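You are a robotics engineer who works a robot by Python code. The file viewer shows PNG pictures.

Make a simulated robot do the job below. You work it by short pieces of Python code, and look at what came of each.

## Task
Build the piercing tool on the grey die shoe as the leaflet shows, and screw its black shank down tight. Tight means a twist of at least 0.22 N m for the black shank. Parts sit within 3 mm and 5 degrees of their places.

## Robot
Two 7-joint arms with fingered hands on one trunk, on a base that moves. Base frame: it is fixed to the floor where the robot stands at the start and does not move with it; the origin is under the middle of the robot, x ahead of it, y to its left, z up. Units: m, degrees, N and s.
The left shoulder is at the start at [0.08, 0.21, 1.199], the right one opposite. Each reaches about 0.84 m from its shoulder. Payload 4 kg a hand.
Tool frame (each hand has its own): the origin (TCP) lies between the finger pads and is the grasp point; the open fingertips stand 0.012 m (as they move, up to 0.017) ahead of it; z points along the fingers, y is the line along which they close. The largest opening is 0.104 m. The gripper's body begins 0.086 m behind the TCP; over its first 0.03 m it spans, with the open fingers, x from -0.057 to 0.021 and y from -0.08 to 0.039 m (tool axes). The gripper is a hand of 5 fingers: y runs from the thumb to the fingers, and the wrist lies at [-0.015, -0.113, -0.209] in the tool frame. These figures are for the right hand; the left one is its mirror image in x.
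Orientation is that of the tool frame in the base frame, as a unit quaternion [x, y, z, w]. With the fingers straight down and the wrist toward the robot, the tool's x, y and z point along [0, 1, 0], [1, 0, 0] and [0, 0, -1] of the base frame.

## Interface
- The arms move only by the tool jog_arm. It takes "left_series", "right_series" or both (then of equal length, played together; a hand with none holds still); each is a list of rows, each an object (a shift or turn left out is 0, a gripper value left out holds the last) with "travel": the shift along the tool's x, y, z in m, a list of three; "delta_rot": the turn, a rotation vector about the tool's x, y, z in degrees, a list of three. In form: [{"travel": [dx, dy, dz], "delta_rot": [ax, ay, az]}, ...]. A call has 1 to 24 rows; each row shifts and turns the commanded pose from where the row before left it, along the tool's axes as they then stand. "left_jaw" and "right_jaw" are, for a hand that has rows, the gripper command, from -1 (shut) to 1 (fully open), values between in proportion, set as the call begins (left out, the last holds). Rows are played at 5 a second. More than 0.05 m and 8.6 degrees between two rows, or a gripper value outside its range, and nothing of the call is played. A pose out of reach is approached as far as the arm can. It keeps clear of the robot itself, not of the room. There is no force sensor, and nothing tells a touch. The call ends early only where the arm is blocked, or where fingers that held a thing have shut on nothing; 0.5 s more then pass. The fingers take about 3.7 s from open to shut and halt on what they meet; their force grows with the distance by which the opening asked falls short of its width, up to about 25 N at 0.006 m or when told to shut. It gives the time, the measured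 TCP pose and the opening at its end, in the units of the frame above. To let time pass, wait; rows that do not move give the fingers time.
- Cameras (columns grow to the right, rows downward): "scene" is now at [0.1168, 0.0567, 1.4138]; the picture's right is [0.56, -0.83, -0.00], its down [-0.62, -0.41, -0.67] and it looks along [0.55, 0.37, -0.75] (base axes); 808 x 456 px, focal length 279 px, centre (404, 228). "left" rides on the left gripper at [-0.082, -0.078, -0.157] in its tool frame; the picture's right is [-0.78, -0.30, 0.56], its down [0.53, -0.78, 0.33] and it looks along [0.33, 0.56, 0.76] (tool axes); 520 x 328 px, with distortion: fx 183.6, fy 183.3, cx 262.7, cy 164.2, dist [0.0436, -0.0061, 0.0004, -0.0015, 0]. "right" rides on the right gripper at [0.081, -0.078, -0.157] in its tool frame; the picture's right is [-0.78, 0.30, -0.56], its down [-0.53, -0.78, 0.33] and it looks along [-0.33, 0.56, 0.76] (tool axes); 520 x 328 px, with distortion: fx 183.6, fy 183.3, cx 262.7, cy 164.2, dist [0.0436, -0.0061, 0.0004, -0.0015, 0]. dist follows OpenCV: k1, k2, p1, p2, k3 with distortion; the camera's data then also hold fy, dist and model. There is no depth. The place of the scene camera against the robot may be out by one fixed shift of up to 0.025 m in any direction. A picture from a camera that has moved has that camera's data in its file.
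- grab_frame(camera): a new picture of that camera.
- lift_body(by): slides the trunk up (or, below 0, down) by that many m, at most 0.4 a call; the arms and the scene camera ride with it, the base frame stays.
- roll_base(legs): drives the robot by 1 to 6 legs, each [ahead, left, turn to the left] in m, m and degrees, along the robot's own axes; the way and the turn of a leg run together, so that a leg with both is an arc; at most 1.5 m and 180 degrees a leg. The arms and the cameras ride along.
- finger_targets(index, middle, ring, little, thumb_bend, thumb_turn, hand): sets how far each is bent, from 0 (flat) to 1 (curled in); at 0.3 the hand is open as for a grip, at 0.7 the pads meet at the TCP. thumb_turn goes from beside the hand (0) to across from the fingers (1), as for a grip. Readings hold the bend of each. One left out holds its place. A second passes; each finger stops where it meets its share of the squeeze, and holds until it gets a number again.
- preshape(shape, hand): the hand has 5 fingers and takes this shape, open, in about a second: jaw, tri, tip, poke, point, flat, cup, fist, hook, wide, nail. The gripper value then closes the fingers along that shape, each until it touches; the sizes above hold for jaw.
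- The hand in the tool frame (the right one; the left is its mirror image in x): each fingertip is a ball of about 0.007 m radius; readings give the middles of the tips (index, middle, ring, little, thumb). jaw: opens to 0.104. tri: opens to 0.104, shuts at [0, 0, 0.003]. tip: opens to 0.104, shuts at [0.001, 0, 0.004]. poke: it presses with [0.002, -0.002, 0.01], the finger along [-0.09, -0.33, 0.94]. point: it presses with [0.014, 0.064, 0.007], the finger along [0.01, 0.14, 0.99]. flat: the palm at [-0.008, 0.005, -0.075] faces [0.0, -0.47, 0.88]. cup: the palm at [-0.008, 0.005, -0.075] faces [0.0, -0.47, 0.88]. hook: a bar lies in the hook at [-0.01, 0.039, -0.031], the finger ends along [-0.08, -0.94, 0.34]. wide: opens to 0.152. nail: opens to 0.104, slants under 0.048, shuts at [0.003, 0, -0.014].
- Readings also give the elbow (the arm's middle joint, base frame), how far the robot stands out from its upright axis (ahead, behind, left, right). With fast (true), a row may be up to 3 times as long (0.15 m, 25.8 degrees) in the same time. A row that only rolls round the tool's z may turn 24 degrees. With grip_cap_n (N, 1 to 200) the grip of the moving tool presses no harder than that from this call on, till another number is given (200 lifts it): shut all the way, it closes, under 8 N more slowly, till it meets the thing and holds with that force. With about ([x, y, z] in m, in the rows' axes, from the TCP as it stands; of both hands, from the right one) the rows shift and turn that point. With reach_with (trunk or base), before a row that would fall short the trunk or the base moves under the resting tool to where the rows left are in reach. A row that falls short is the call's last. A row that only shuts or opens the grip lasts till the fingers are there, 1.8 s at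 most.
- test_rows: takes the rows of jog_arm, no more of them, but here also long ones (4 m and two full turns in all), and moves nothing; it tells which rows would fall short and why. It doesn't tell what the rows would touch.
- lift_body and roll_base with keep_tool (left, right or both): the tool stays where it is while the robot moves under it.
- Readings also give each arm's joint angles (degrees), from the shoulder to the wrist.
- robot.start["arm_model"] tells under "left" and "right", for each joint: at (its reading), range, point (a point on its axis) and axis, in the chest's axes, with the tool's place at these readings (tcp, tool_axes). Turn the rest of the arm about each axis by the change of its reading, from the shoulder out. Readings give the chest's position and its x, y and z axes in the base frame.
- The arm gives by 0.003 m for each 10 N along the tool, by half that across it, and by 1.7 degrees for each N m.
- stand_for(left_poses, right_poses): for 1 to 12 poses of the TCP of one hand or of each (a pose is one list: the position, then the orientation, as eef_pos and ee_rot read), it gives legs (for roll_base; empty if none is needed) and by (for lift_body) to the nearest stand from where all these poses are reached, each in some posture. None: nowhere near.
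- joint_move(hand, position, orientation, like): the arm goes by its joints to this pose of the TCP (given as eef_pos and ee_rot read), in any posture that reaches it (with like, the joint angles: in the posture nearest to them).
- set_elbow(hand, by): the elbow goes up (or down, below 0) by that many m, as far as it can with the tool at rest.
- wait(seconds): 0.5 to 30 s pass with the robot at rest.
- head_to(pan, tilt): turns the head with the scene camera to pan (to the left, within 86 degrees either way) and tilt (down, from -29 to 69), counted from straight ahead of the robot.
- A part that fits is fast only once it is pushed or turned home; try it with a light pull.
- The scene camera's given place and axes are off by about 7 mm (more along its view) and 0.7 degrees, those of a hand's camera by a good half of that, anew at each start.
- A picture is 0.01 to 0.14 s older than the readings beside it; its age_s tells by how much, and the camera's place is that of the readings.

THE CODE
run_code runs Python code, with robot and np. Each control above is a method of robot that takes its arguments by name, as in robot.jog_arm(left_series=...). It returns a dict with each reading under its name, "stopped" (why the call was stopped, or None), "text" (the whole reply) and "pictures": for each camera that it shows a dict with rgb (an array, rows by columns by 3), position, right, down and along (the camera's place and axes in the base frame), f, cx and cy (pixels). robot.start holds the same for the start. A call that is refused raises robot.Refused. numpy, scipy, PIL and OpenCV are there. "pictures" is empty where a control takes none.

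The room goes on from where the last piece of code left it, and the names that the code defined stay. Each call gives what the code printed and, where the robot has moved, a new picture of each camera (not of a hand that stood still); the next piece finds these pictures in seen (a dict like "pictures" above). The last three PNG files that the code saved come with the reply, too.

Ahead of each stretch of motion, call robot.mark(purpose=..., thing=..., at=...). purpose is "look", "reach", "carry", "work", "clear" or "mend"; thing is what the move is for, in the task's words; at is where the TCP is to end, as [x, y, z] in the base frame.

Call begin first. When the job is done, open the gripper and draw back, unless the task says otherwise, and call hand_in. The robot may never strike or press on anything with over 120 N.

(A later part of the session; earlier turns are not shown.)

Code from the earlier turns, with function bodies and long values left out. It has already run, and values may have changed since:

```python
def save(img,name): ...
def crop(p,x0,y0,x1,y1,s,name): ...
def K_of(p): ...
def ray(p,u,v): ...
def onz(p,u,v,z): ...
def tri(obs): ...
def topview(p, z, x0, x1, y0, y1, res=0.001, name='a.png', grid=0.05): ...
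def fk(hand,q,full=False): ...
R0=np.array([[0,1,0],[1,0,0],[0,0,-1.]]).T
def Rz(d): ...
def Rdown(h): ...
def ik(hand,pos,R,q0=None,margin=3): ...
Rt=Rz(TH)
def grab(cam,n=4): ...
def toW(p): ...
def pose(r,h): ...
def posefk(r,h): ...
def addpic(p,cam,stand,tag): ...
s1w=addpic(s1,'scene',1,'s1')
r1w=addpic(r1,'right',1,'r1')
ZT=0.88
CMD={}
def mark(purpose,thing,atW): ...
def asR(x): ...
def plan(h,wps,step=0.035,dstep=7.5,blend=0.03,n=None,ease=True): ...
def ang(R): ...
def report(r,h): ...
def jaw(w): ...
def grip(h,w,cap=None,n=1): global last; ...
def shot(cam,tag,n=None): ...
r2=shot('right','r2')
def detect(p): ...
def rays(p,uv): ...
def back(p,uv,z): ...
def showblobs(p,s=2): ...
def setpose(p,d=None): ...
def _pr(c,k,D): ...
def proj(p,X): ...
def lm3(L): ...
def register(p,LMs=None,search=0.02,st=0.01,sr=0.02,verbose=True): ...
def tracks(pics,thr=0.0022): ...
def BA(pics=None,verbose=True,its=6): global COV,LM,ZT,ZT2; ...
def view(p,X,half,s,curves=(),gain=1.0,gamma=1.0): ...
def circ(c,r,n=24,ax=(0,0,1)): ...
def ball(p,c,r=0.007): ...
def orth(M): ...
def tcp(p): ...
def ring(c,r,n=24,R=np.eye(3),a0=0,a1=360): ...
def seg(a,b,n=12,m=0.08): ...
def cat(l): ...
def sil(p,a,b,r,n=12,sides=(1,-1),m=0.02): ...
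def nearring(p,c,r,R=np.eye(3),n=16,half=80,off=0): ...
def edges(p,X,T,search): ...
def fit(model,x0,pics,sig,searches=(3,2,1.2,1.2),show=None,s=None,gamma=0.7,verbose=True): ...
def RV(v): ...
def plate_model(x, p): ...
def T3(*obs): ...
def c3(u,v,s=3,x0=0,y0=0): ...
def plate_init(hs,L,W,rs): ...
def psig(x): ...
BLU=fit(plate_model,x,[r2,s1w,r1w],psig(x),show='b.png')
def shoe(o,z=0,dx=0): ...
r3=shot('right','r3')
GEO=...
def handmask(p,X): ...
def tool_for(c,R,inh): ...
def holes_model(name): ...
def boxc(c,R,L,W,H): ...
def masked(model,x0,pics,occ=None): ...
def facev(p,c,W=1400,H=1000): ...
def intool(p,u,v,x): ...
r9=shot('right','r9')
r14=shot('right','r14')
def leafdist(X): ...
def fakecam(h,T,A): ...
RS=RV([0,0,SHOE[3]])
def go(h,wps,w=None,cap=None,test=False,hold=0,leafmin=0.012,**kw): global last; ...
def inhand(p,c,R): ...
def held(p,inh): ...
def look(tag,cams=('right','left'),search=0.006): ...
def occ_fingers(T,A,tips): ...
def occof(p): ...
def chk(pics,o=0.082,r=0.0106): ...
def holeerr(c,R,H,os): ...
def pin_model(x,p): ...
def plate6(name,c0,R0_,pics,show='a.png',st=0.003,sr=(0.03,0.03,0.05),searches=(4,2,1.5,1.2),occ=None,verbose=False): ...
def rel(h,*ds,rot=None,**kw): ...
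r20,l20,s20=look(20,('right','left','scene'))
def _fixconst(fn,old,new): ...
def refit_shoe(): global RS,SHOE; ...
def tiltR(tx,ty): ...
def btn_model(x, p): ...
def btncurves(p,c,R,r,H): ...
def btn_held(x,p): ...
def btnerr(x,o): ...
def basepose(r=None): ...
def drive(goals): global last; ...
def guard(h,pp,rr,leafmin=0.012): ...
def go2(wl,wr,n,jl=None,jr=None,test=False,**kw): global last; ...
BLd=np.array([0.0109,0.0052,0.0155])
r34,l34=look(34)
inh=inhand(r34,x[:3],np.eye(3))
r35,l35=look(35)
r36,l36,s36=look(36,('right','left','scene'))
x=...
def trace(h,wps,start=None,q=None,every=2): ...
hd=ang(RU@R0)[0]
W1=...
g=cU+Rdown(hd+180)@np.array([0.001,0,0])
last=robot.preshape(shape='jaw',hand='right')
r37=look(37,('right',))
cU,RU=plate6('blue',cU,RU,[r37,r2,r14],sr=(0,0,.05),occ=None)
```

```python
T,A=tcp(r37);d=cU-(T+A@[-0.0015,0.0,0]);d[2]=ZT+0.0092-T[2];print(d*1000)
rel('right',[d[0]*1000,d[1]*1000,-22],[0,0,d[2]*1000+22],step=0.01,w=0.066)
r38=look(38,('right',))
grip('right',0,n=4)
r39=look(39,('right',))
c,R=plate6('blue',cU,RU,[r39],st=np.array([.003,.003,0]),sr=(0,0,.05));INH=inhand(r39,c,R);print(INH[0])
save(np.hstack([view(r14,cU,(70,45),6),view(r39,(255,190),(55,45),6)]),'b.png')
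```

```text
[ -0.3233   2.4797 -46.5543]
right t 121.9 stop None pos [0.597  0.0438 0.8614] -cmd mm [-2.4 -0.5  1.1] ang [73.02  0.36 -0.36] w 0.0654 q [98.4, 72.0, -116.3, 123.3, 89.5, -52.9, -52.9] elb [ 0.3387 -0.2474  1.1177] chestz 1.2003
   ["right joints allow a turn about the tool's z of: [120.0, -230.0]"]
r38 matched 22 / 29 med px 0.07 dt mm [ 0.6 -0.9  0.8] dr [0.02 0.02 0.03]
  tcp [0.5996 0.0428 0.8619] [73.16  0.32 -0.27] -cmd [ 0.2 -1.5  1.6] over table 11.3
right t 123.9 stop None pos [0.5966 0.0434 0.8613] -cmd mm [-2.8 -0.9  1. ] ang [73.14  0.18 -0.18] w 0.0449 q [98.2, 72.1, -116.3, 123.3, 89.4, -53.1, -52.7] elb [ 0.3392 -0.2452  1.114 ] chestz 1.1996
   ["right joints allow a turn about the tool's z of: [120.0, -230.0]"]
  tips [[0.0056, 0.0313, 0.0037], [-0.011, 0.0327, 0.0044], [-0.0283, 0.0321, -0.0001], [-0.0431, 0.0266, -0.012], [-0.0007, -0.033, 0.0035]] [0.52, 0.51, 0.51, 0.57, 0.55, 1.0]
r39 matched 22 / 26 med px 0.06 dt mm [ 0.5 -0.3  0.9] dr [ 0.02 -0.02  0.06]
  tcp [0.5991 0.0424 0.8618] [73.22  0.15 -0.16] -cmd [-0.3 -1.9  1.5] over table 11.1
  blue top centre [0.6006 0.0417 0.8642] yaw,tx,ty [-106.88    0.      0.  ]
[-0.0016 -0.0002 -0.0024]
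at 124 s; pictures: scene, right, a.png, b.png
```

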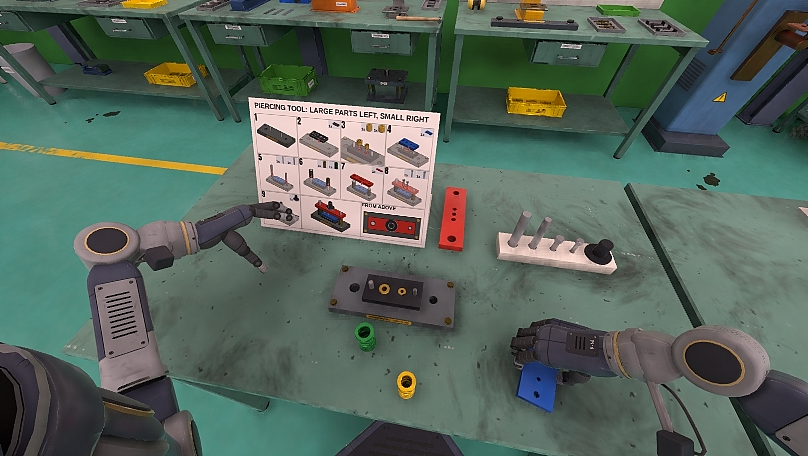

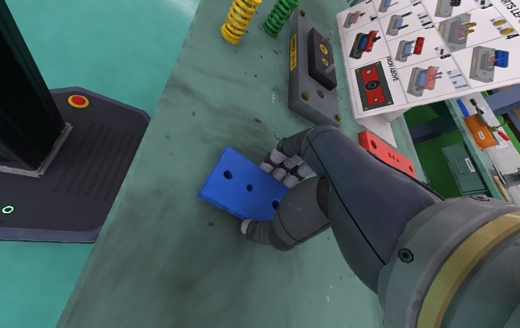

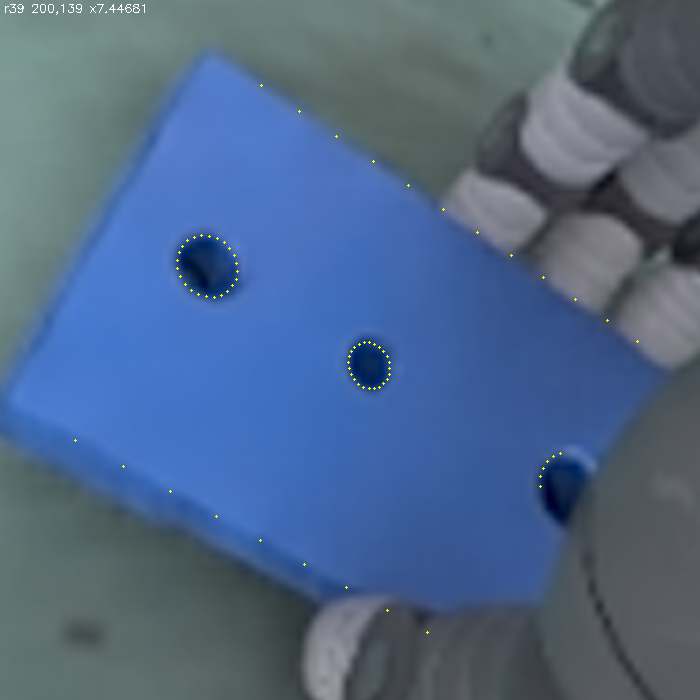

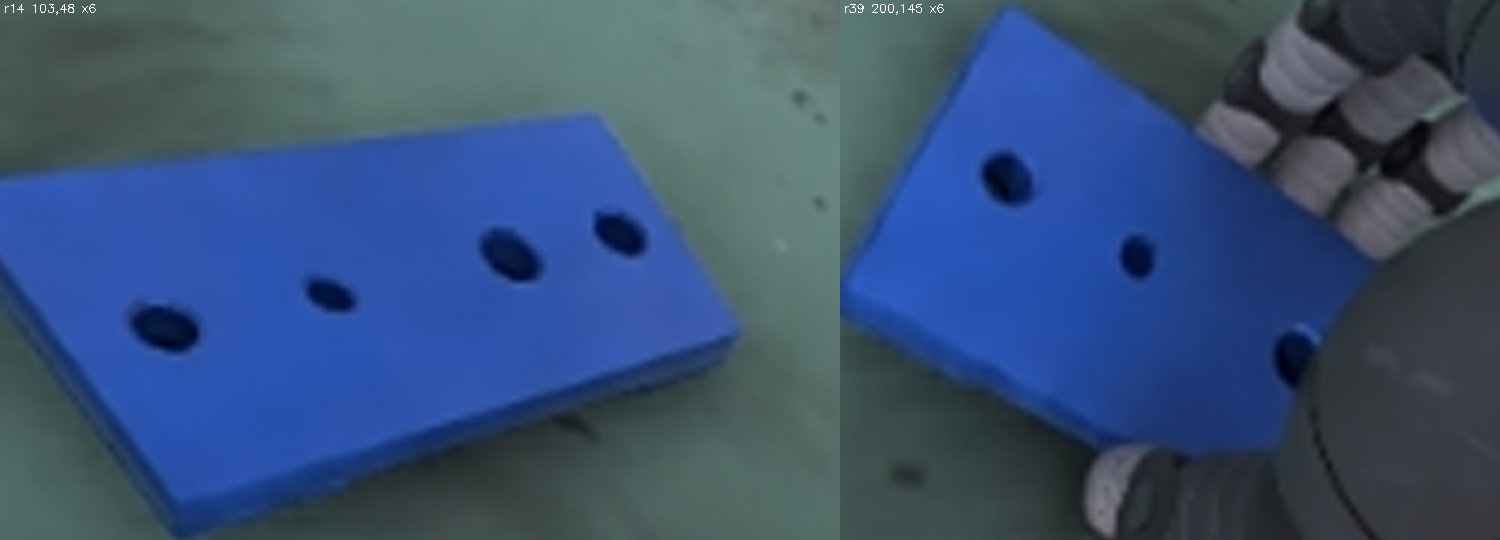

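```python
GEO['blue']=(0.058,0.028,0.014,GEO['blue'][3])
mark('carry','blue stripper plate',shoe(0,0.028))
rel('right',[0,0,12],n=5,ease=False)
r40,s40=look(40,('right','scene'))
print(last['right_fingertips'])
c,R=plate6('blue',*held(r40,INH),[r40],st=np.array([.001,.001,.001]),sr=(.02,.02,.03),occ=occof(r40),show=None);print(inhand(r40,c,R)[0])
save(np.hstack([view(r39,(255,190),(55,55),7),view(r40,(255,190),(55,55),7)]),'b.png')
```

```text
right t 125.9 stop None pos [0.5976 0.0441 0.872 ] -cmd mm [-1.8 -0.2 -0.3] ang [73.02  0.18 -0.18] w 0.044 q [98.4, 73.0, -114.5, 124.5, 90.5, -54.1, -51.8] elb [ 0.3374 -0.2477  1.1201] chestz 1.1997
   ["right joints allow a turn about the tool's z of: [120.0, -230.0]"]
r40 matched 25 / 32 med px 0.06 dt mm [ 0.7 -0.1  0.5] dr [-0.02  0.01  0.01]
  tcp [0.5989 0.0423 0.8716] [73.14  0.2  -0.22] -cmd [-0.5 -2.  -0.8] over table 20.9
s40 matched 157 / 301 med px 0.07 dt mm [-0.1 -0.2 -0.2] dr [ 0.02 -0.03 -0.  ]
[[0.0056, 0.0313, 0.0037], [-0.011, 0.0327, 0.0044], [-0.0272, 0.0328, 0.0], [-0.0431, 0.0266, -0.012], [-0.0011, -0.0341, 0.0033]]
  blue top centre [0.6001 0.0408 0.8742] yaw,tx,ty [-106.96   -0.7     0.02]
[-0.0016 -0.0011 -0.0026]
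at 126 s; pictures: scene, right, b.png
```

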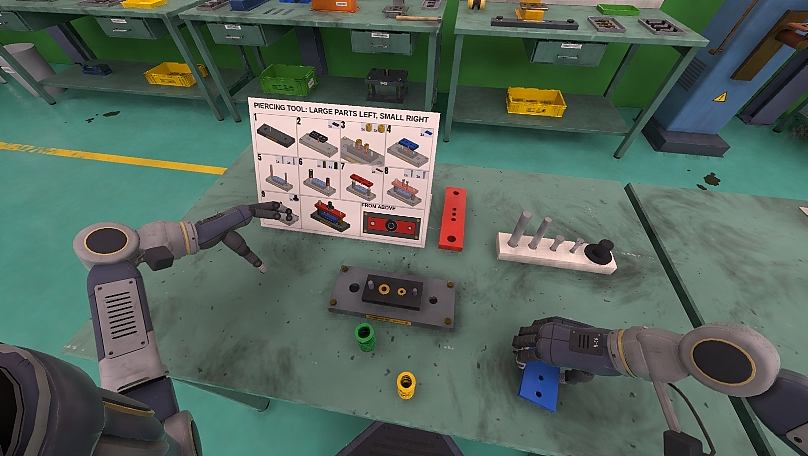

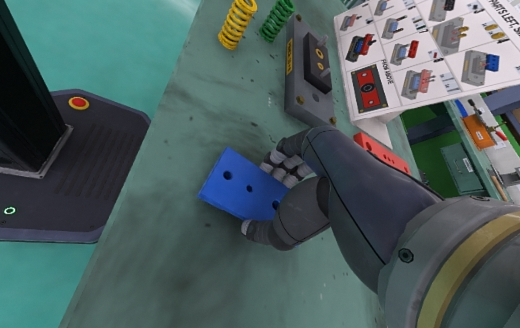

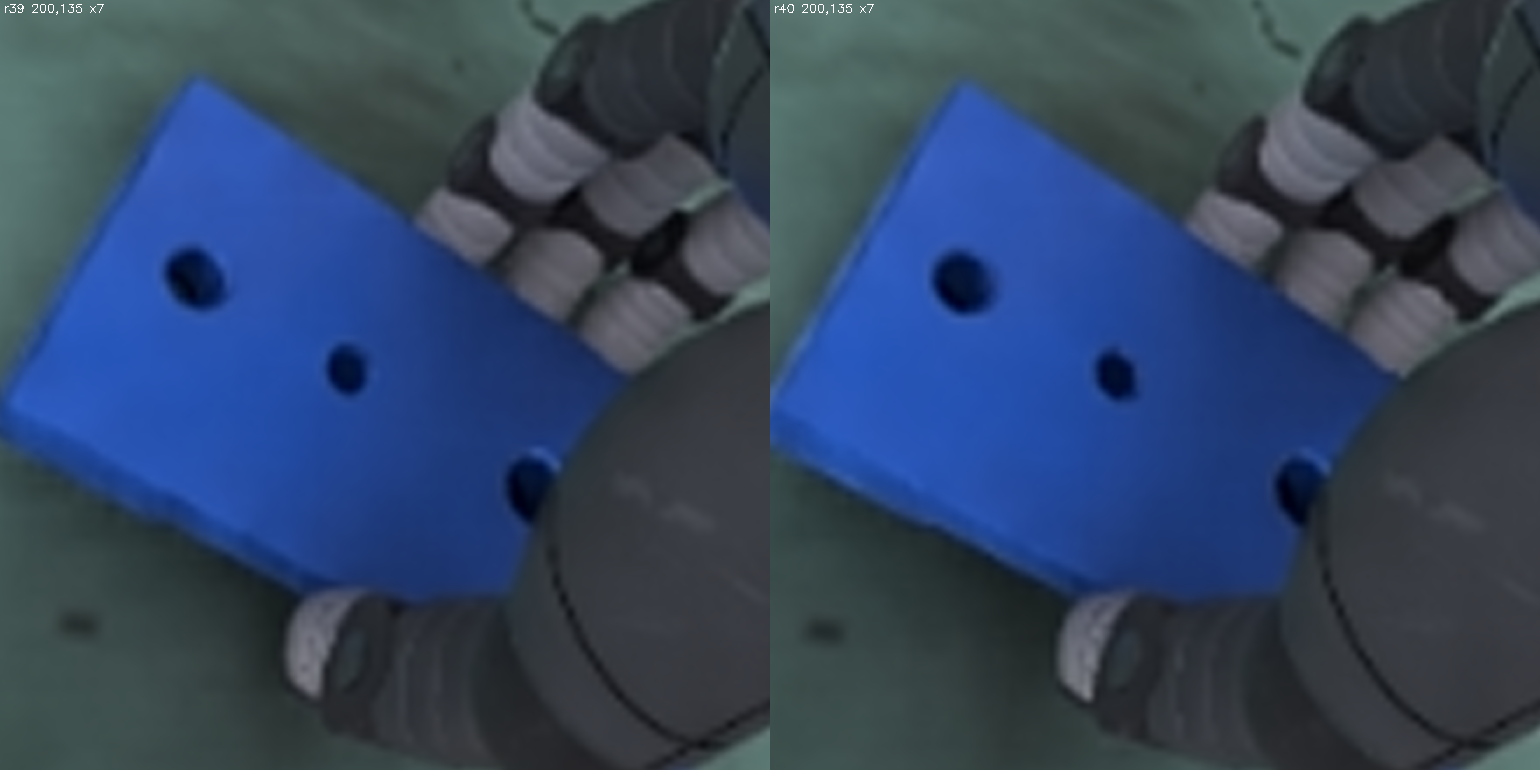

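```python
INH=inhand(r40,c,R);Tg,Ag=tool_for(shoe(0,0.035+0.014+0.008),RS,INH);print(Tg,ang(Ag))
Ag=Rdown(ang(Ag)[0]);assert np.linalg.norm(Tg-[0.698,0.322,0.93])<0.01 and abs(abs(ang(Ag)[0])-179)<2
p0=CMD['right'][0]
wps=[(p0+[0.01,0.02,0.07],Rdown(85)),(Tg+[-0.005,-0.03,0.03],Rdown(174)),(Tg,Ag)]
go('right',wps,test=True,step=0.028,dstep=6.5)
go('right',wps,step=0.028,dstep=6.5,blend=0.02)
r41,l41,s41=look(41,('right','left','scene'))
c,R=plate6('blue',*held(r41,INH),[r41,l41],occ=occof(r41),verbose=True);holeerr(c,R,0.014,(0.044,-0.044));chk([l41]);chk([r41],-0.082,0.0086)
```

```text
[0.6969 0.32   0.9297] [179.18  -0.02   0.94]
19 rows: every row is in reach
right fingertips at the last pose, as now bent (base frame): [[0.516, 0.524, 0.925], [0.509, 0.54, 0.925], [0.504, 0.555, 0.929], [0.503, 0.572, 0.941], [0.575, 0.552, 0.926]]
right t 130.9 stop None pos [0.6948 0.3199 0.9273] -cmd mm [-2.  -0.1 -2.4] ang [179.08  -0.09  -0.48] w 0.0437 q [-6.2, 82.0, -89.2, 56.6, 116.1, -101.5, -112.8] elb [0.6906 0.0541 1.1557] chestz 1.1998
   ["right joints allow a turn about the tool's z of: [260.0, -70.0]"]
r41 matched 29 / 64 med px 0.08 dt mm [1.9 0.7 0.2] dr [ 0.01  0.06 -0.05]
  tcp [0.6983 0.3188 0.9286] [178.87  -0.06  -0.34] -cmd [ 1.4 -1.2 -1.1] over table 78.0
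l41 matched 17 / 17 med px 0.05 dt mm [ 0.9 -0.3 -0.3] dr [ 0.01 -0.04 -0.03]
s41 matched 107 / 221 med px 0.06 dt mm [ 0.1  0.1 -0. ] dr [ 0.    0.   -0.01]
 x [698.48 320.17 930.14 -12.81 -12.54  -3.66  -0.32  -0.17   0.35   0.46   0.28  -0.82] 
 sd [ 0.07  0.08  0.06  1.61 12.01  1.91  0.1   0.1   0.08  0.1   0.27  0.25] med px [0.15, 0.17]
  blue top centre [0.6985 0.3202 0.9301] yaw,tx,ty [-1.41 -0.78 -2.  ]
  hole 0.044 bottom - target mm [ 1.35 -1.68 40.25]
  hole -0.044 bottom - target mm [ 0.55 -1.65 41.37]
  chk l41 [-0.26 -0.05] 10.36
  chk r41 [-0.18 -0.25] 8.73
at 131 s; pictures: scene, right, a.png
```

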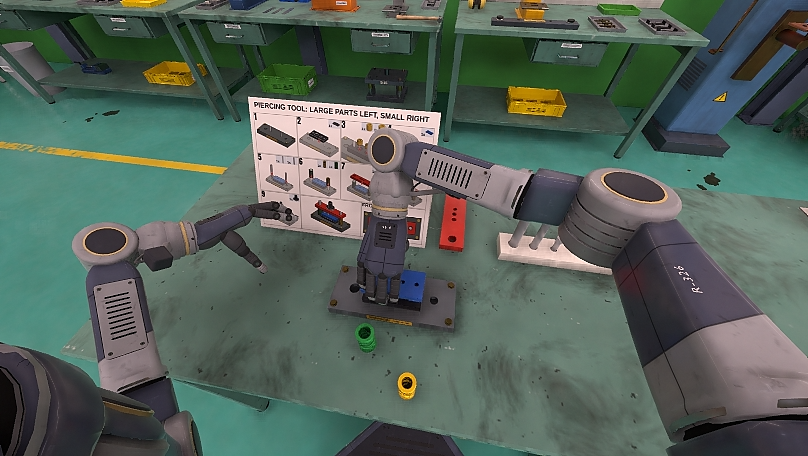

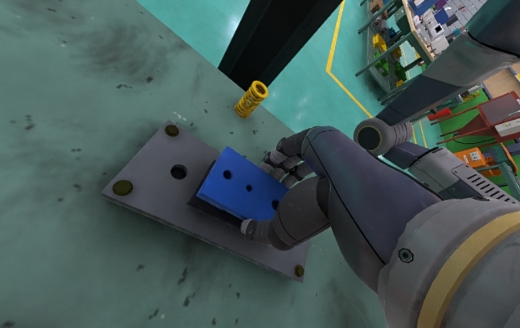

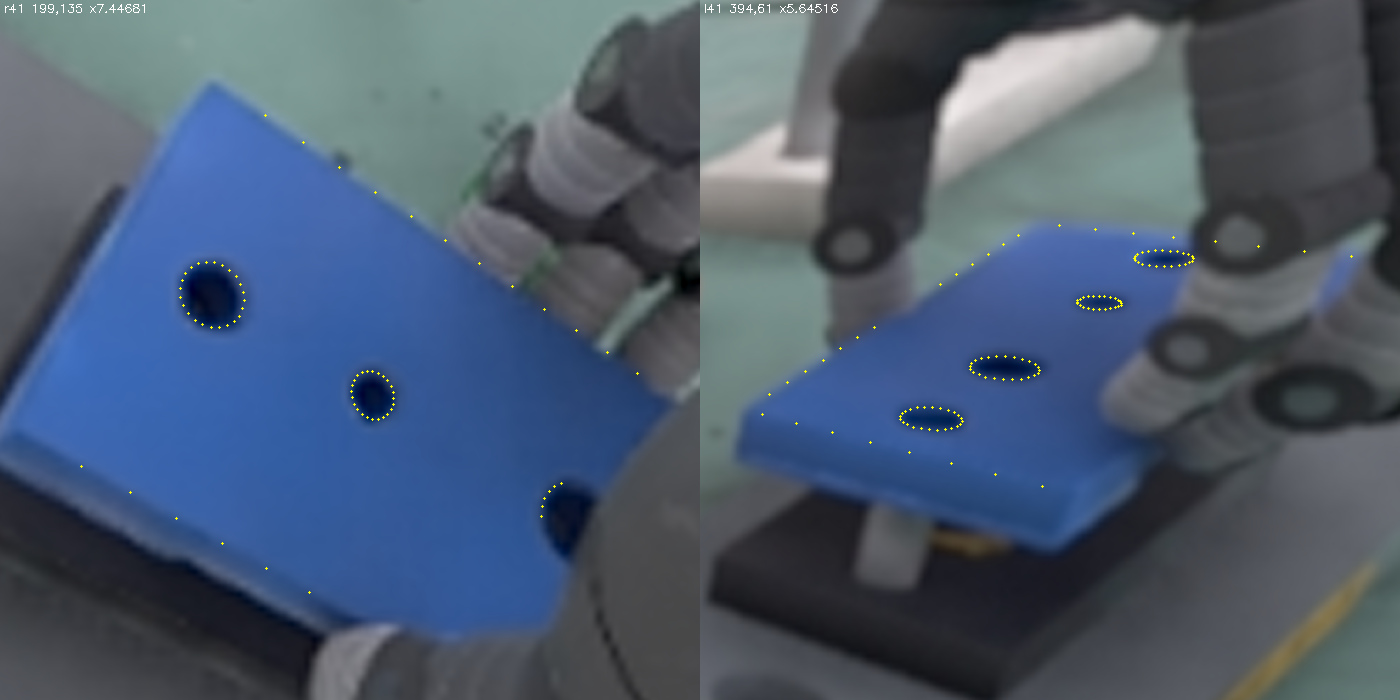

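```python
def corr(p,Pnow,Pgoal,rot):
    T,A=tcp(p);return (np.array(Pgoal)-(T+RV(np.radians(rot))@(Pnow-T)))*1000
INH=inhand(r41,c,R)
rot=[0.7,1.4,0.5];d=corr(r41,c-R[:,2]*0.014,shoe(0.0001,0.0365,-0.0001),rot);print(d)
rel('right',d,rot=rot,n=2)
r42,l42=look(42)
c,R=plate6('blue',*held(r42,INH),[r42,l42],occ=occof(r42));holeerr(c,R,0.014,(0.044,-0.044))
```

```text
[-0.7326  1.6085 -4.3108]
right t 131.7 stop None pos [0.6954 0.322  0.9241] -cmd mm [-0.7  0.4 -1.3] ang [179.34   0.71   1.19] w 0.0437 q [-6.6, 81.0, -88.8, 55.1, 116.5, -102.1, -114.6] elb [0.6918 0.0558 1.151 ] chestz 1.1998
   ["right joints allow a turn about the tool's z of: [260.0, -70.0]"]
r42 matched 27 / 61 med px 0.1 dt mm [3.2 0.4 0.2] dr [ 0.02  0.   -0.04]
  tcp [0.6976 0.3212 0.9244] [179.4    0.78   1.23] -cmd [ 1.4 -0.5 -1. ] over table 73.7
l42 matched 17 / 18 med px 0.04 dt mm [ 0.9 -0.2 -0.4] dr [ 0.   -0.04 -0.02]
  blue top centre [0.6978 0.3224 0.926 ] yaw,tx,ty [-0.96  0.22  0.21]
  hole 0.044 bottom - target mm [-0.28  0.79 36.82]
  hole -0.044 bottom - target mm [-0.36  0.79 36.48]
at 132 s; pictures: scene, right, a.png
```

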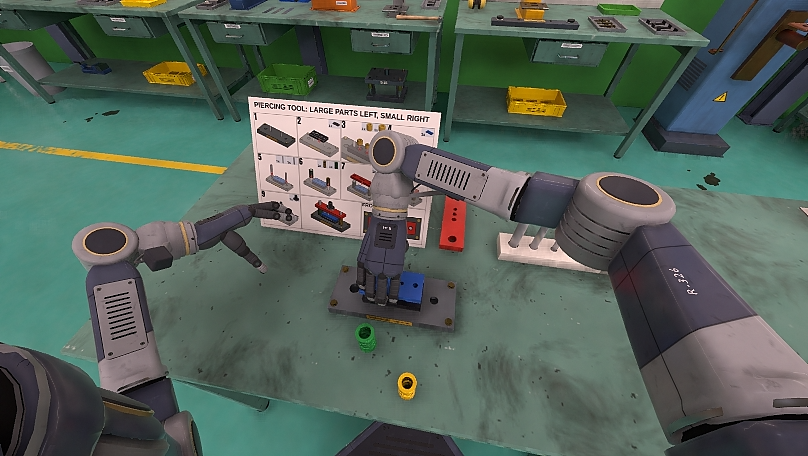

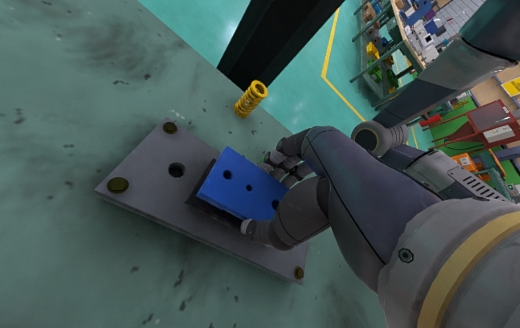

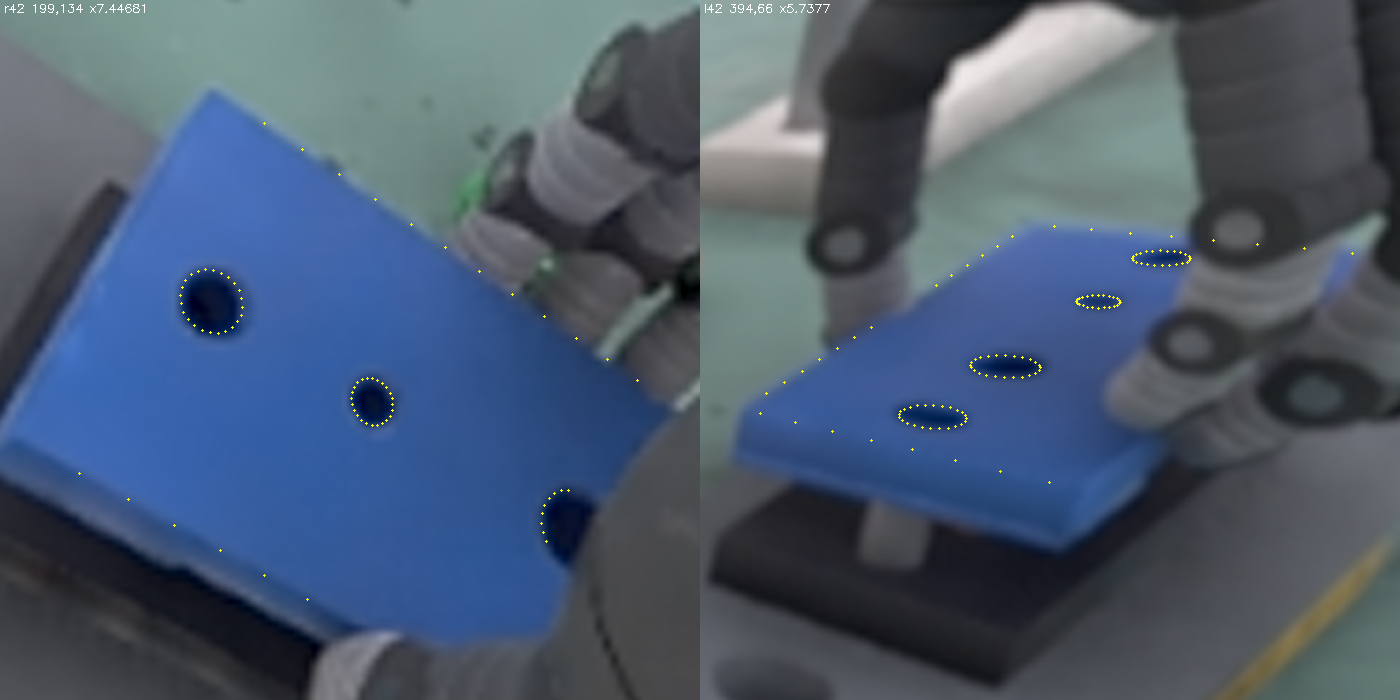

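```python
INH=inhand(r42,c,R)
rel('right',[0.15,-0.6,-1.5],[0,0,-8],step=0.0025,ease=False)
r43,l43=look(43)
c,R=plate6('blue',*held(r43,INH),[r43,l43],occ=occof(r43));holeerr(c,R,0.014,(0.044,-0.044))
zz=[(c+R@[0,o,-0.014]-shoe(o))[2] for o in(0.044,-0.044)]
if max(zz)<0.029:
    INH=inhand(r43,c,R)
    rel('right',[0,0,-(np.mean(zz)-0.016)*1000-4],step=0.005)
    r44,l44=look(44)
    c,R=plate6('blue',*held(r44,INH),[r44,l44],occ=occof(r44),searches=(2,1.5,1.2));holeerr(c,R,0.014,(0.044,-0.044))
```

```text
right t 132.8 stop None pos [0.6971 0.3198 0.9154] -cmd mm [ 0.8 -1.2 -0.5] ang [179.5    0.68   1.44] w 0.0437 q [-6.9, 79.9, -89.0, 54.1, 115.7, -101.8, -115.6] elb [0.6892 0.0559 1.1449] chestz 1.1998
   ["right joints allow a turn about the tool's z of: [260.0, -70.0]"]
r43 matched 22 / 53 med px 0.06 dt mm [0.7 0.2 0. ] dr [0.01 0.01 0.01]
  tcp [0.6984 0.3201 0.9149] [179.4    0.74   1.32] -cmd [ 2.1 -0.9 -1. ] over table 64.3
l43 matched 17 / 18 med px 0.06 dt mm [ 0.8 -0.4 -0.3] dr [ 0.   -0.04 -0.03]
  blue top centre [0.6985 0.3214 0.9163] yaw,tx,ty [-0.92  0.11  0.5 ]
  hole 0.044 bottom - target mm [ 0.39 -0.21 27.02]
  hole -0.044 bottom - target mm [ 0.37 -0.21 26.86]
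right t 133.9 stop None pos [0.696  0.3214 0.9031] -cmd mm [-0.3  0.3  2.1] ang [179.4    0.62   1.12] w 0.044 q [-7.0, 78.7, -89.3, 53.7, 114.5, -100.9, -116.3] elb [0.6888 0.0583 1.1397] chestz 1.199
   ["right joints allow a turn about the tool's z of: [260.0, -70.0]"]
r44 matched 23 / 47 med px 0.08 dt mm [ 2.   0.4 -0.5] dr [ 0.02  0.02 -0.05]
  tcp [0.6977 0.3203 0.9032] [179.47   0.68   1.15] -cmd [ 1.4 -0.8  2.2] over table 52.5
l44 matched 17 / 18 med px 0.06 dt mm [ 1.  -0.4 -0.3] dr [ 0.01 -0.04 -0.02]
  blue top centre [0.6982 0.3217 0.9055] yaw,tx,ty [-1.11 -0.32 -0.96]
  hole 0.044 bottom - target mm [ 0.56 -0.08 15.9 ]
  hole -0.044 bottom - target mm [ 0.25 -0.07 16.36]
at 134 s; pictures: scene, right, a.png
```

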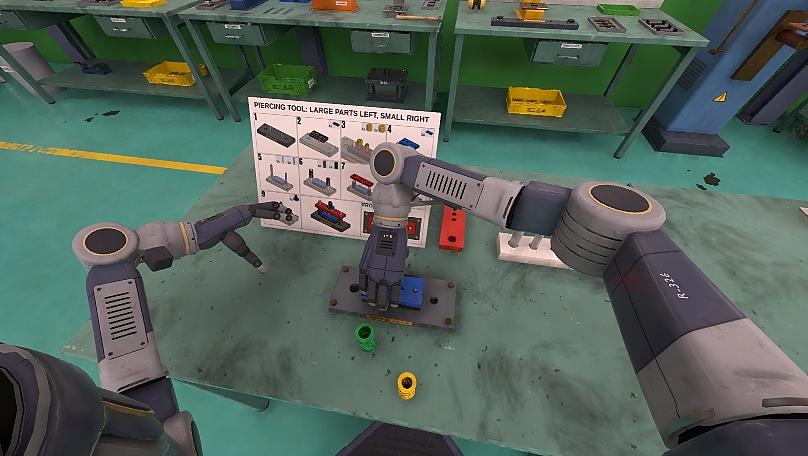

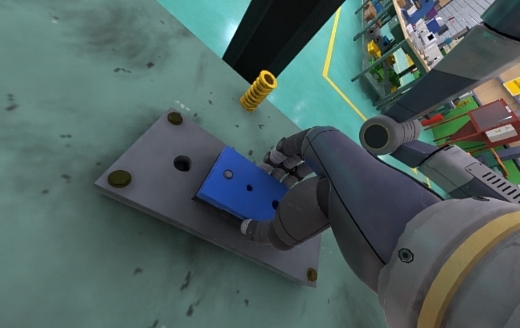

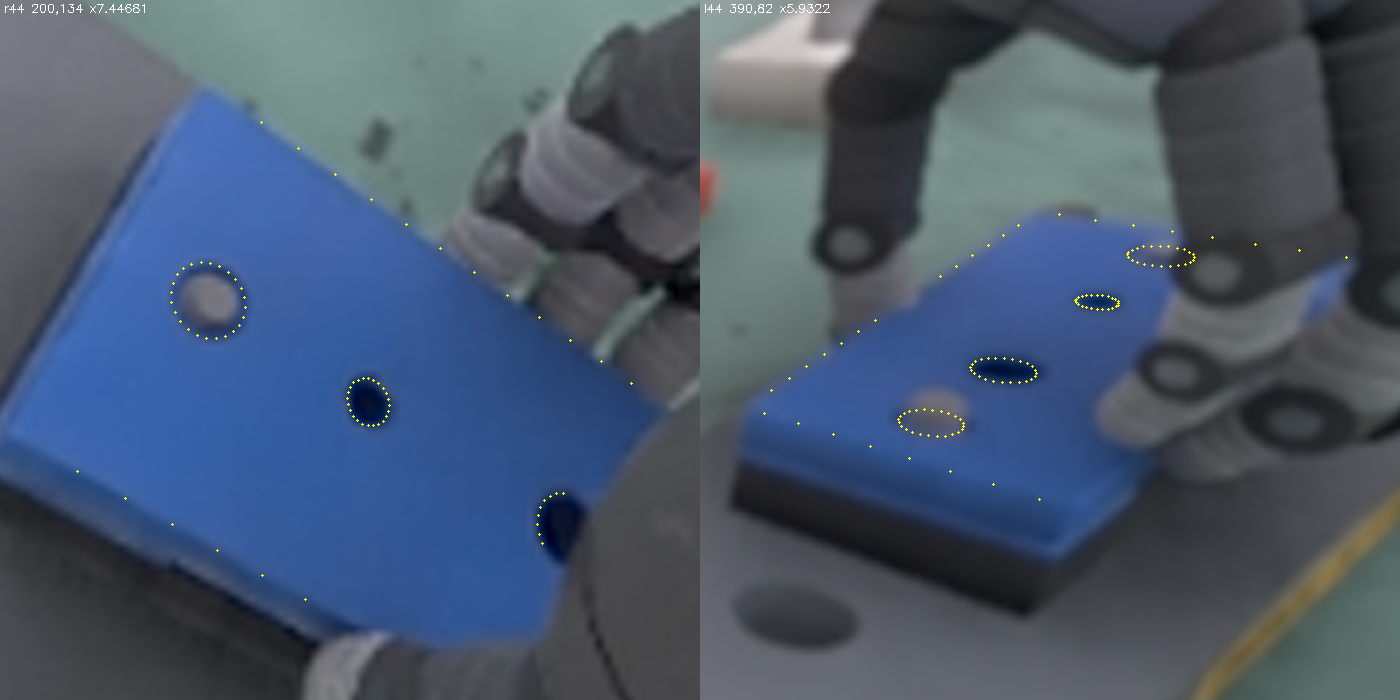

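```python
mark('clear','blue stripper plate',CMD['right'][0]+[0,0,0.06])
rel('right',[0,0,3],w=0.068,n=1,hold=5)
def rod_model(x,p):
    # top centre, tilt x,y, radius, visible length
    R=tiltR(x[3],x[4]);c=x[:3];b=c-R[:,2]*x[6]
    return cat([nearring(p,c,x[5]-0.0005,R,12,80,180),sil(p,c,b,x[5],20,m=0.04)])
for p in (r3,r9,r14): pass
PL=fit(rod_model,[0.864,0.0695,0.978,0,0,0.01,0.09],[r20,r1w,r2,s1w],[.003,.003,.003,.03,.03,.001,0],searches=(2,1.5,1.2),show='a.png')
PS=fit(rod_model,[0.863,0.0245,0.971,0,0,0.008,0.085],[r20,r1w,r2,s1w],[.003,.003,.003,.03,.03,.001,0],searches=(2,1.5,1.2),show='b.png')
RK=[T3((r20,*c3(*a)),(r1w,*c3(*b,5,0,20))) for a,b in [((155,748),(457,611)),((331,657),(562,525))]]
```

```text
right t 135.3 stop None pos [0.6961 0.3213 0.9032] -cmd mm [-0.2  0.3 -0.8] ang [179.34   0.71   1.19] w 0.0693 q [-7.0, 78.6, -89.2, 53.6, 114.6, -101.1, -116.3] elb [0.6888 0.0583 1.1397] chestz 1.1989
   ["right joints allow a turn about the tool's z of: [260.0, -70.0]"]
 x [863.91  68.73 978.48  -0.7   -2.09  10.    90.  ] 
 sd [0.08 0.14 0.17 2.67 1.71 0.04 0.  ] med px [0.11, 0.12, 0.06, 0.11]
 x [863.19  23.46 971.09   7.4   -1.09   7.91  85.  ] 
 sd [0.07 0.12 0.16 2.67 1.63 0.03 0.  ] med px [0.08, 0.17, 0.16, 0.17]
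[0.8348 0.0987 0.8775] [0.1 0.1]
[0.8916 0.1042 0.8659] [4.6 4.6]
at 135 s; pictures: scene, right, a.png, b.png
```

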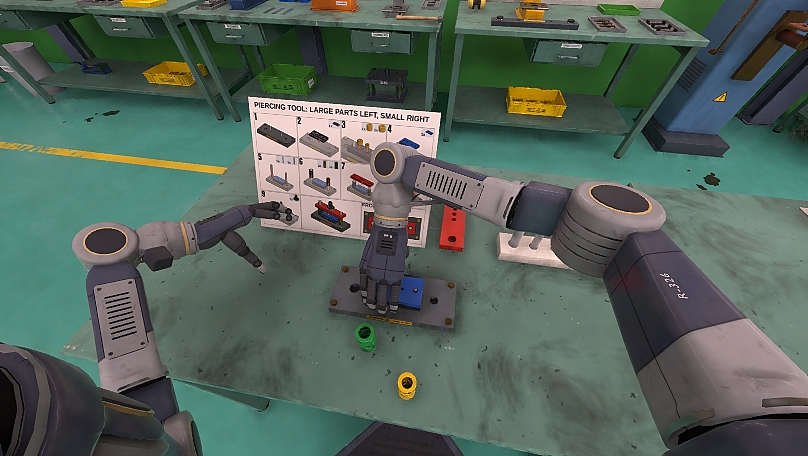

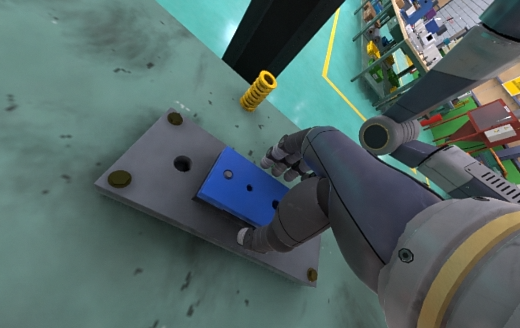

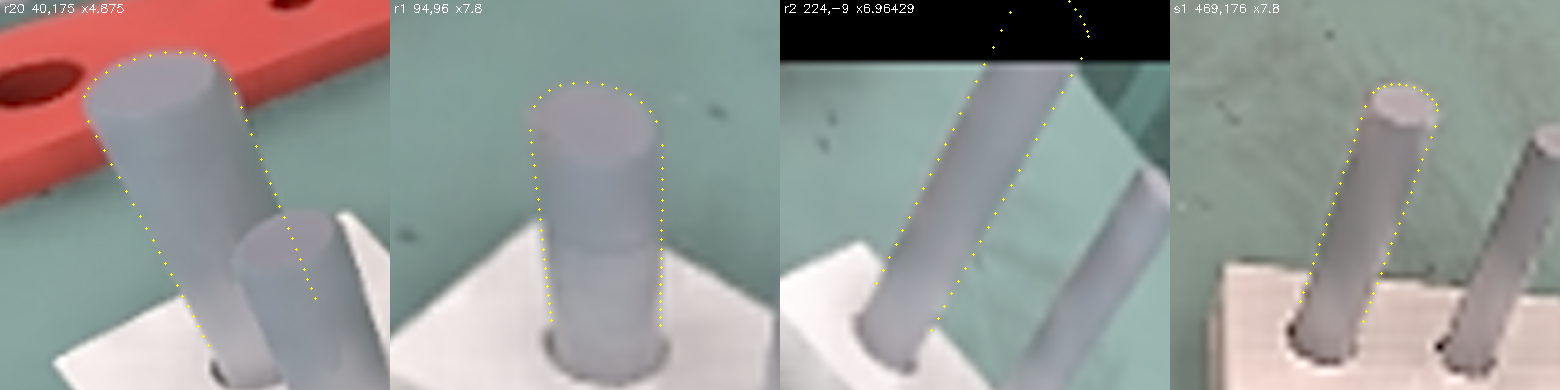

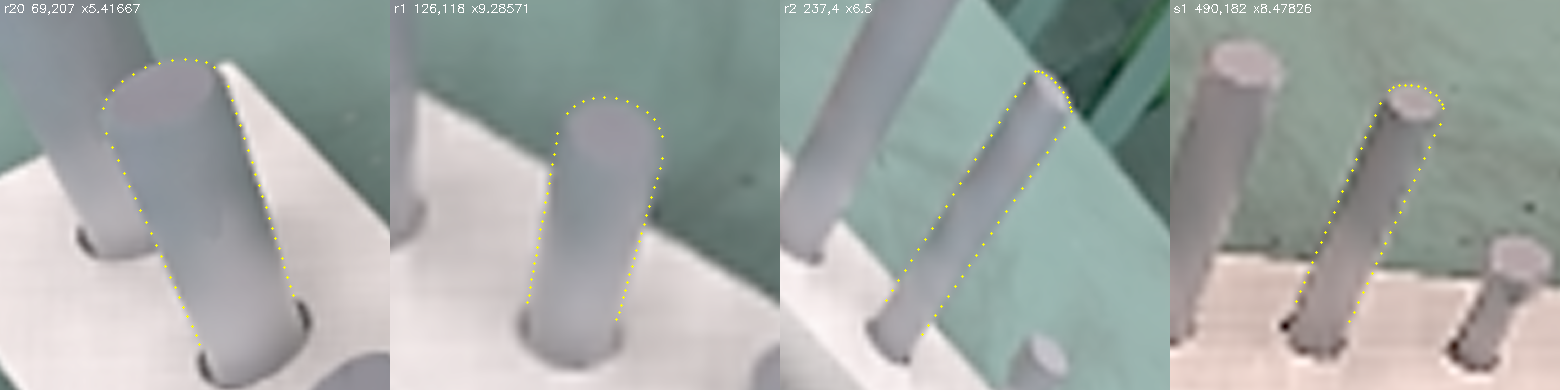

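```python
g=PL[:3]+[0,0,-0.018]
mark('reach','large guide pillar',g)
p0=CMD['right'][0]
wps=[(p0+[0,0,0.05],Rdown(172)),([0.76,0.18,1.03],Rdown(100)),(g+[0,0,0.05],Rdown(20))]
go('right',wps,test=True,dstep=8.2,step=0.04,blend=0.02)
go('right',wps,dstep=8.2,step=0.04,blend=0.02,w=0.09)
last=robot.preshape(shape='tri',hand='right');report(last,'right')
r45,l45,s45=look(45,('right','left','scene'))
print(inhand(r45,PL[:3],np.eye(3))[0])
```

```text
21 rows: every row is in reach
right fingertips at the last pose, as now bent (base frame): [[0.814, 0.393, 1.005], [0.825, 0.38, 1.005], [0.836, 0.368, 1.008], [0.846, 0.358, 1.022], [0.753, 0.334, 1.006]]
right t 140.0 stop None pos [0.863  0.0647 1.0092] -cmd mm [-1.  -4.  -1.3] ang [19.75 -0.   -0.16] w 0.0907 q [53.3, 97.8, -92.9, 97.1, 79.1, -52.9, 31.2] elb [ 0.5599 -0.2099  1.2403] chestz 1.2005
   ["right joints allow a turn about the tool's z of: [10.0, -130.0]"]
right t 140.9 stop None pos [0.8635 0.065  1.0082] -cmd mm [-0.4 -3.8 -2.3] ang [19.8   0.08 -0.08] w 0.0985 q [53.3, 97.8, -93.0, 97.3, 79.0, -52.8, 31.3] elb [ 0.5599 -0.2099  1.2403] chestz 1.2005
r45 matched 35 / 74 med px 0.11 dt mm [0.  0.3 1.7] dr [-0.03 -0.06 -0.01]
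  tcp [0.8642 0.0646 1.009 ] [19.74 -0.03 -0.12] -cmd [ 0.3 -4.1 -1.5] over table 158.3
l45 matched 19 / 22 med px 0.07 dt mm [ 1.9 -0.2 -0.3] dr [ 0.07 -0.09 -0.05]
s45 matched 175 / 339 med px 0.07 dt mm [ 0.   0.2 -0.1] dr [-0.   -0.02 -0.01]
[0.004  0.001  0.0305]
at 141 s; pictures: scene, right
```

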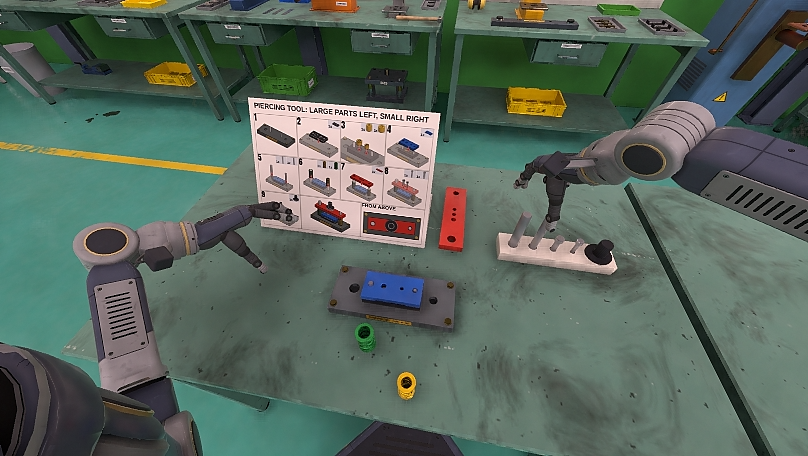

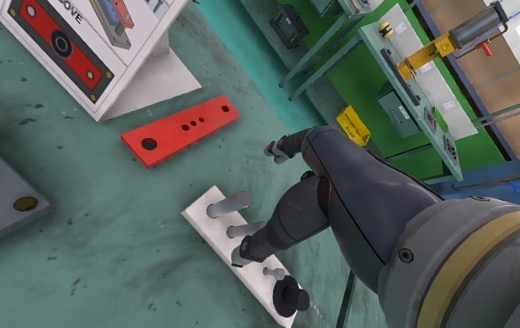

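```python
def center_on(p,P,tool):
    T,A=tcp(p);return (np.array(P)-(T+A@np.array(tool)))*1000
d=center_on(r45,PL[:3],[0,0.0005,-0.018]);print(d)
rel('right',[d[0],d[1],-18],[0,0,d[2]+18],step=0.006,w=0.032)
r46=look(46,('right',))
print(inhand(r46,PL[:3],np.eye(3))[0])
save(view(r46,(245,200),(60,45),8,[rod_model(PL,r46)[0]]),'a.png')
```

```text
[ -0.7426   3.9195 -48.4955]
right t 143.2 stop None pos [0.8629 0.0688 0.9615] -cmd mm [-0.3 -3.8 -0.5] ang [19.8  -0.08 -0.08] w 0.0334 q [52.1, 92.1, -97.9, 97.3, 70.5, -49.5, 34.8] elb [ 0.5662 -0.2102  1.2162] chestz 1.2005
   ["right joints allow a turn about the tool's z of: [170.0, -140.0]"]
r46 matched 27 / 63 med px 0.12 dt mm [0.2 0.1 0.2] dr [-0.08  0.03 -0.03]
  tcp [0.8634 0.0703 0.9615] [19.78 -0.11 -0.17] -cmd [ 0.2 -2.4 -0.4] over table 110.9
[-0.0017 -0.     -0.0169]
at 143 s; pictures: scene, right, a.png
```

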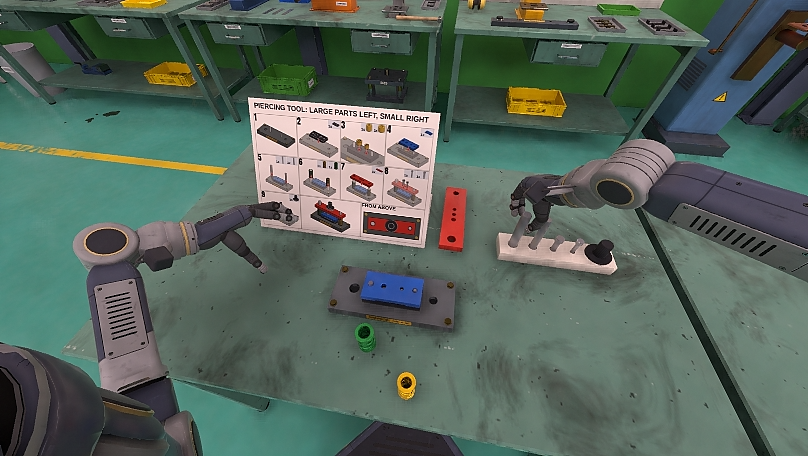

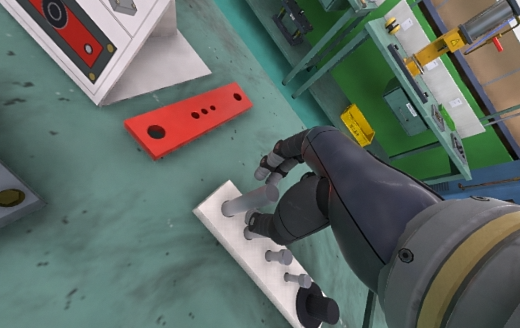

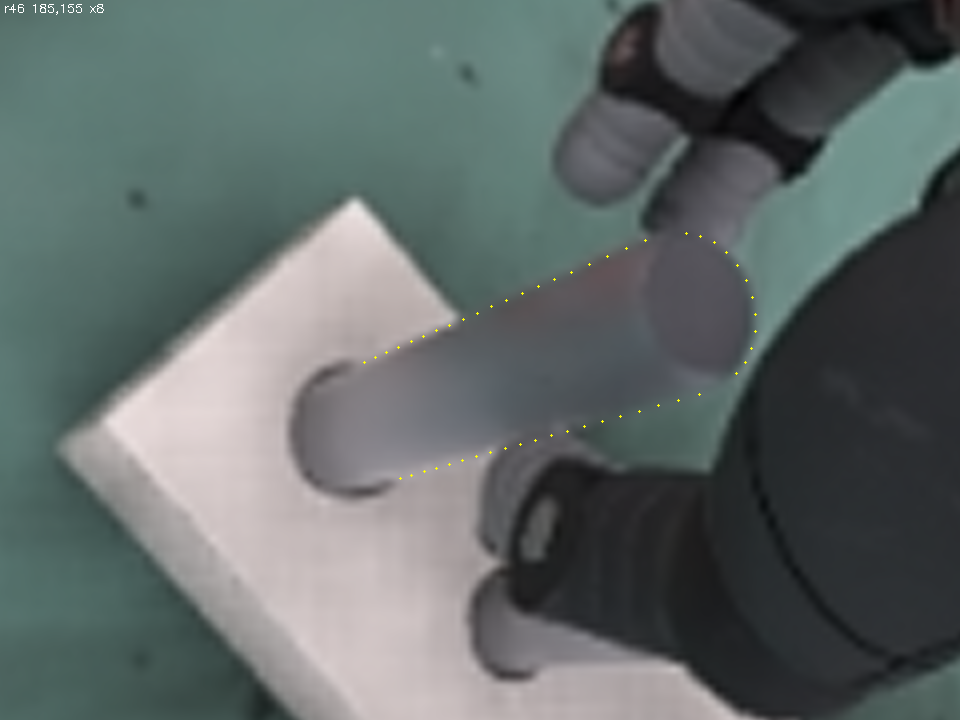

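```python
d=center_on(r46,PL[:3],[-0.0003,0.0005,-0.017])
rel('right',d,n=1,w=0,cap=16,hold=10);print(last['right_fingertips'],last['right_bend'])
r47=look(47,('right',))
mark('carry','large guide pillar',shoe(0.082,0.085))
rel('right',[0,0,40],step=0.008)
r48,l48,s48=look(48,('right','left','scene'))
inh=inhand(r47,PL[:3],np.eye(3));c,R=held(r48,inh)
def rodcurves(p,c,R,r,L): return [sil(p,c,c-R[:,2]*L,r,16)[0],circ(c,r-0.0015,20,R[:,2]),circ(c-R[:,2]*L,r,20,R[:,2])]
save(np.hstack([view(p,c-[0,0,0.06],hf,260/hf,rodcurves(p,c,R,0.01,0.125),gamma=.8) for p,hf in((r48,52),(l48,52),(s48,26))]),'a.png')
```

```text
right t 145.5 stop None pos [0.8625 0.069  0.96  ] -cmd mm [-0.6 -2.1 -1.9] ang [19.8  -0.08 -0.08] w 0.0113 q [52.3, 92.4, -98.6, 97.4, 70.7, -48.7, 34.9] elb [ 0.5641 -0.2087  1.2179] chestz 1.2022
   ["right joints allow a turn about the tool's z of: [170.0, -160.0]"]
[[0.0092, 0.0108, 0.0042], [-0.0097, 0.011, 0.0037], [-0.0246, -0.0071, -0.0631], [-0.0373, -0.0062, -0.0689], [-0.0005, -0.0156, 0.0033]] [0.67, 0.67, 1.0, 1.0, 0.64, 1.0]
r47 matched 30 / 61 med px 0.12 dt mm [0.3 1.1 0.5] dr [-0.07  0.07 -0.01]
  tcp [0.8633 0.0682 0.9608] [19.77 -0.07 -0.17] -cmd [ 0.1 -3.  -1.1] over table 110.2
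right t 147.0 stop None pos [0.8616 0.0678 1.0002] -cmd mm [-1.5 -3.4 -1.7] ang [19.8   0.08 -0.08] w 0.0109 q [53.1, 96.1, -93.4, 97.8, 76.6, -52.9, 32.3] elb [ 0.5595 -0.2129  1.2355] chestz 1.2022
   ["right joints allow a turn about the tool's z of: [170.0, -130.0]"]
r48 matched 34 / 72 med px 0.11 dt mm [-0.2  0.3  1. ] dr [-0.01 -0.   -0.02]
  tcp [0.8627 0.0674 1.001 ] [19.76 -0.01 -0.14] -cmd [-0.5 -3.7 -1. ] over table 150.3
l48 matched 22 / 27 med px 0.07 dt mm [ 2.1 -0.3 -0.5] dr [ 0.04 -0.09 -0.05]
s48 matched 178 / 338 med px 0.07 dt mm [0.2 0.1 0. ] dr [-0.    0.02 -0.01]
at 147 s; pictures: scene, right, a.png
```

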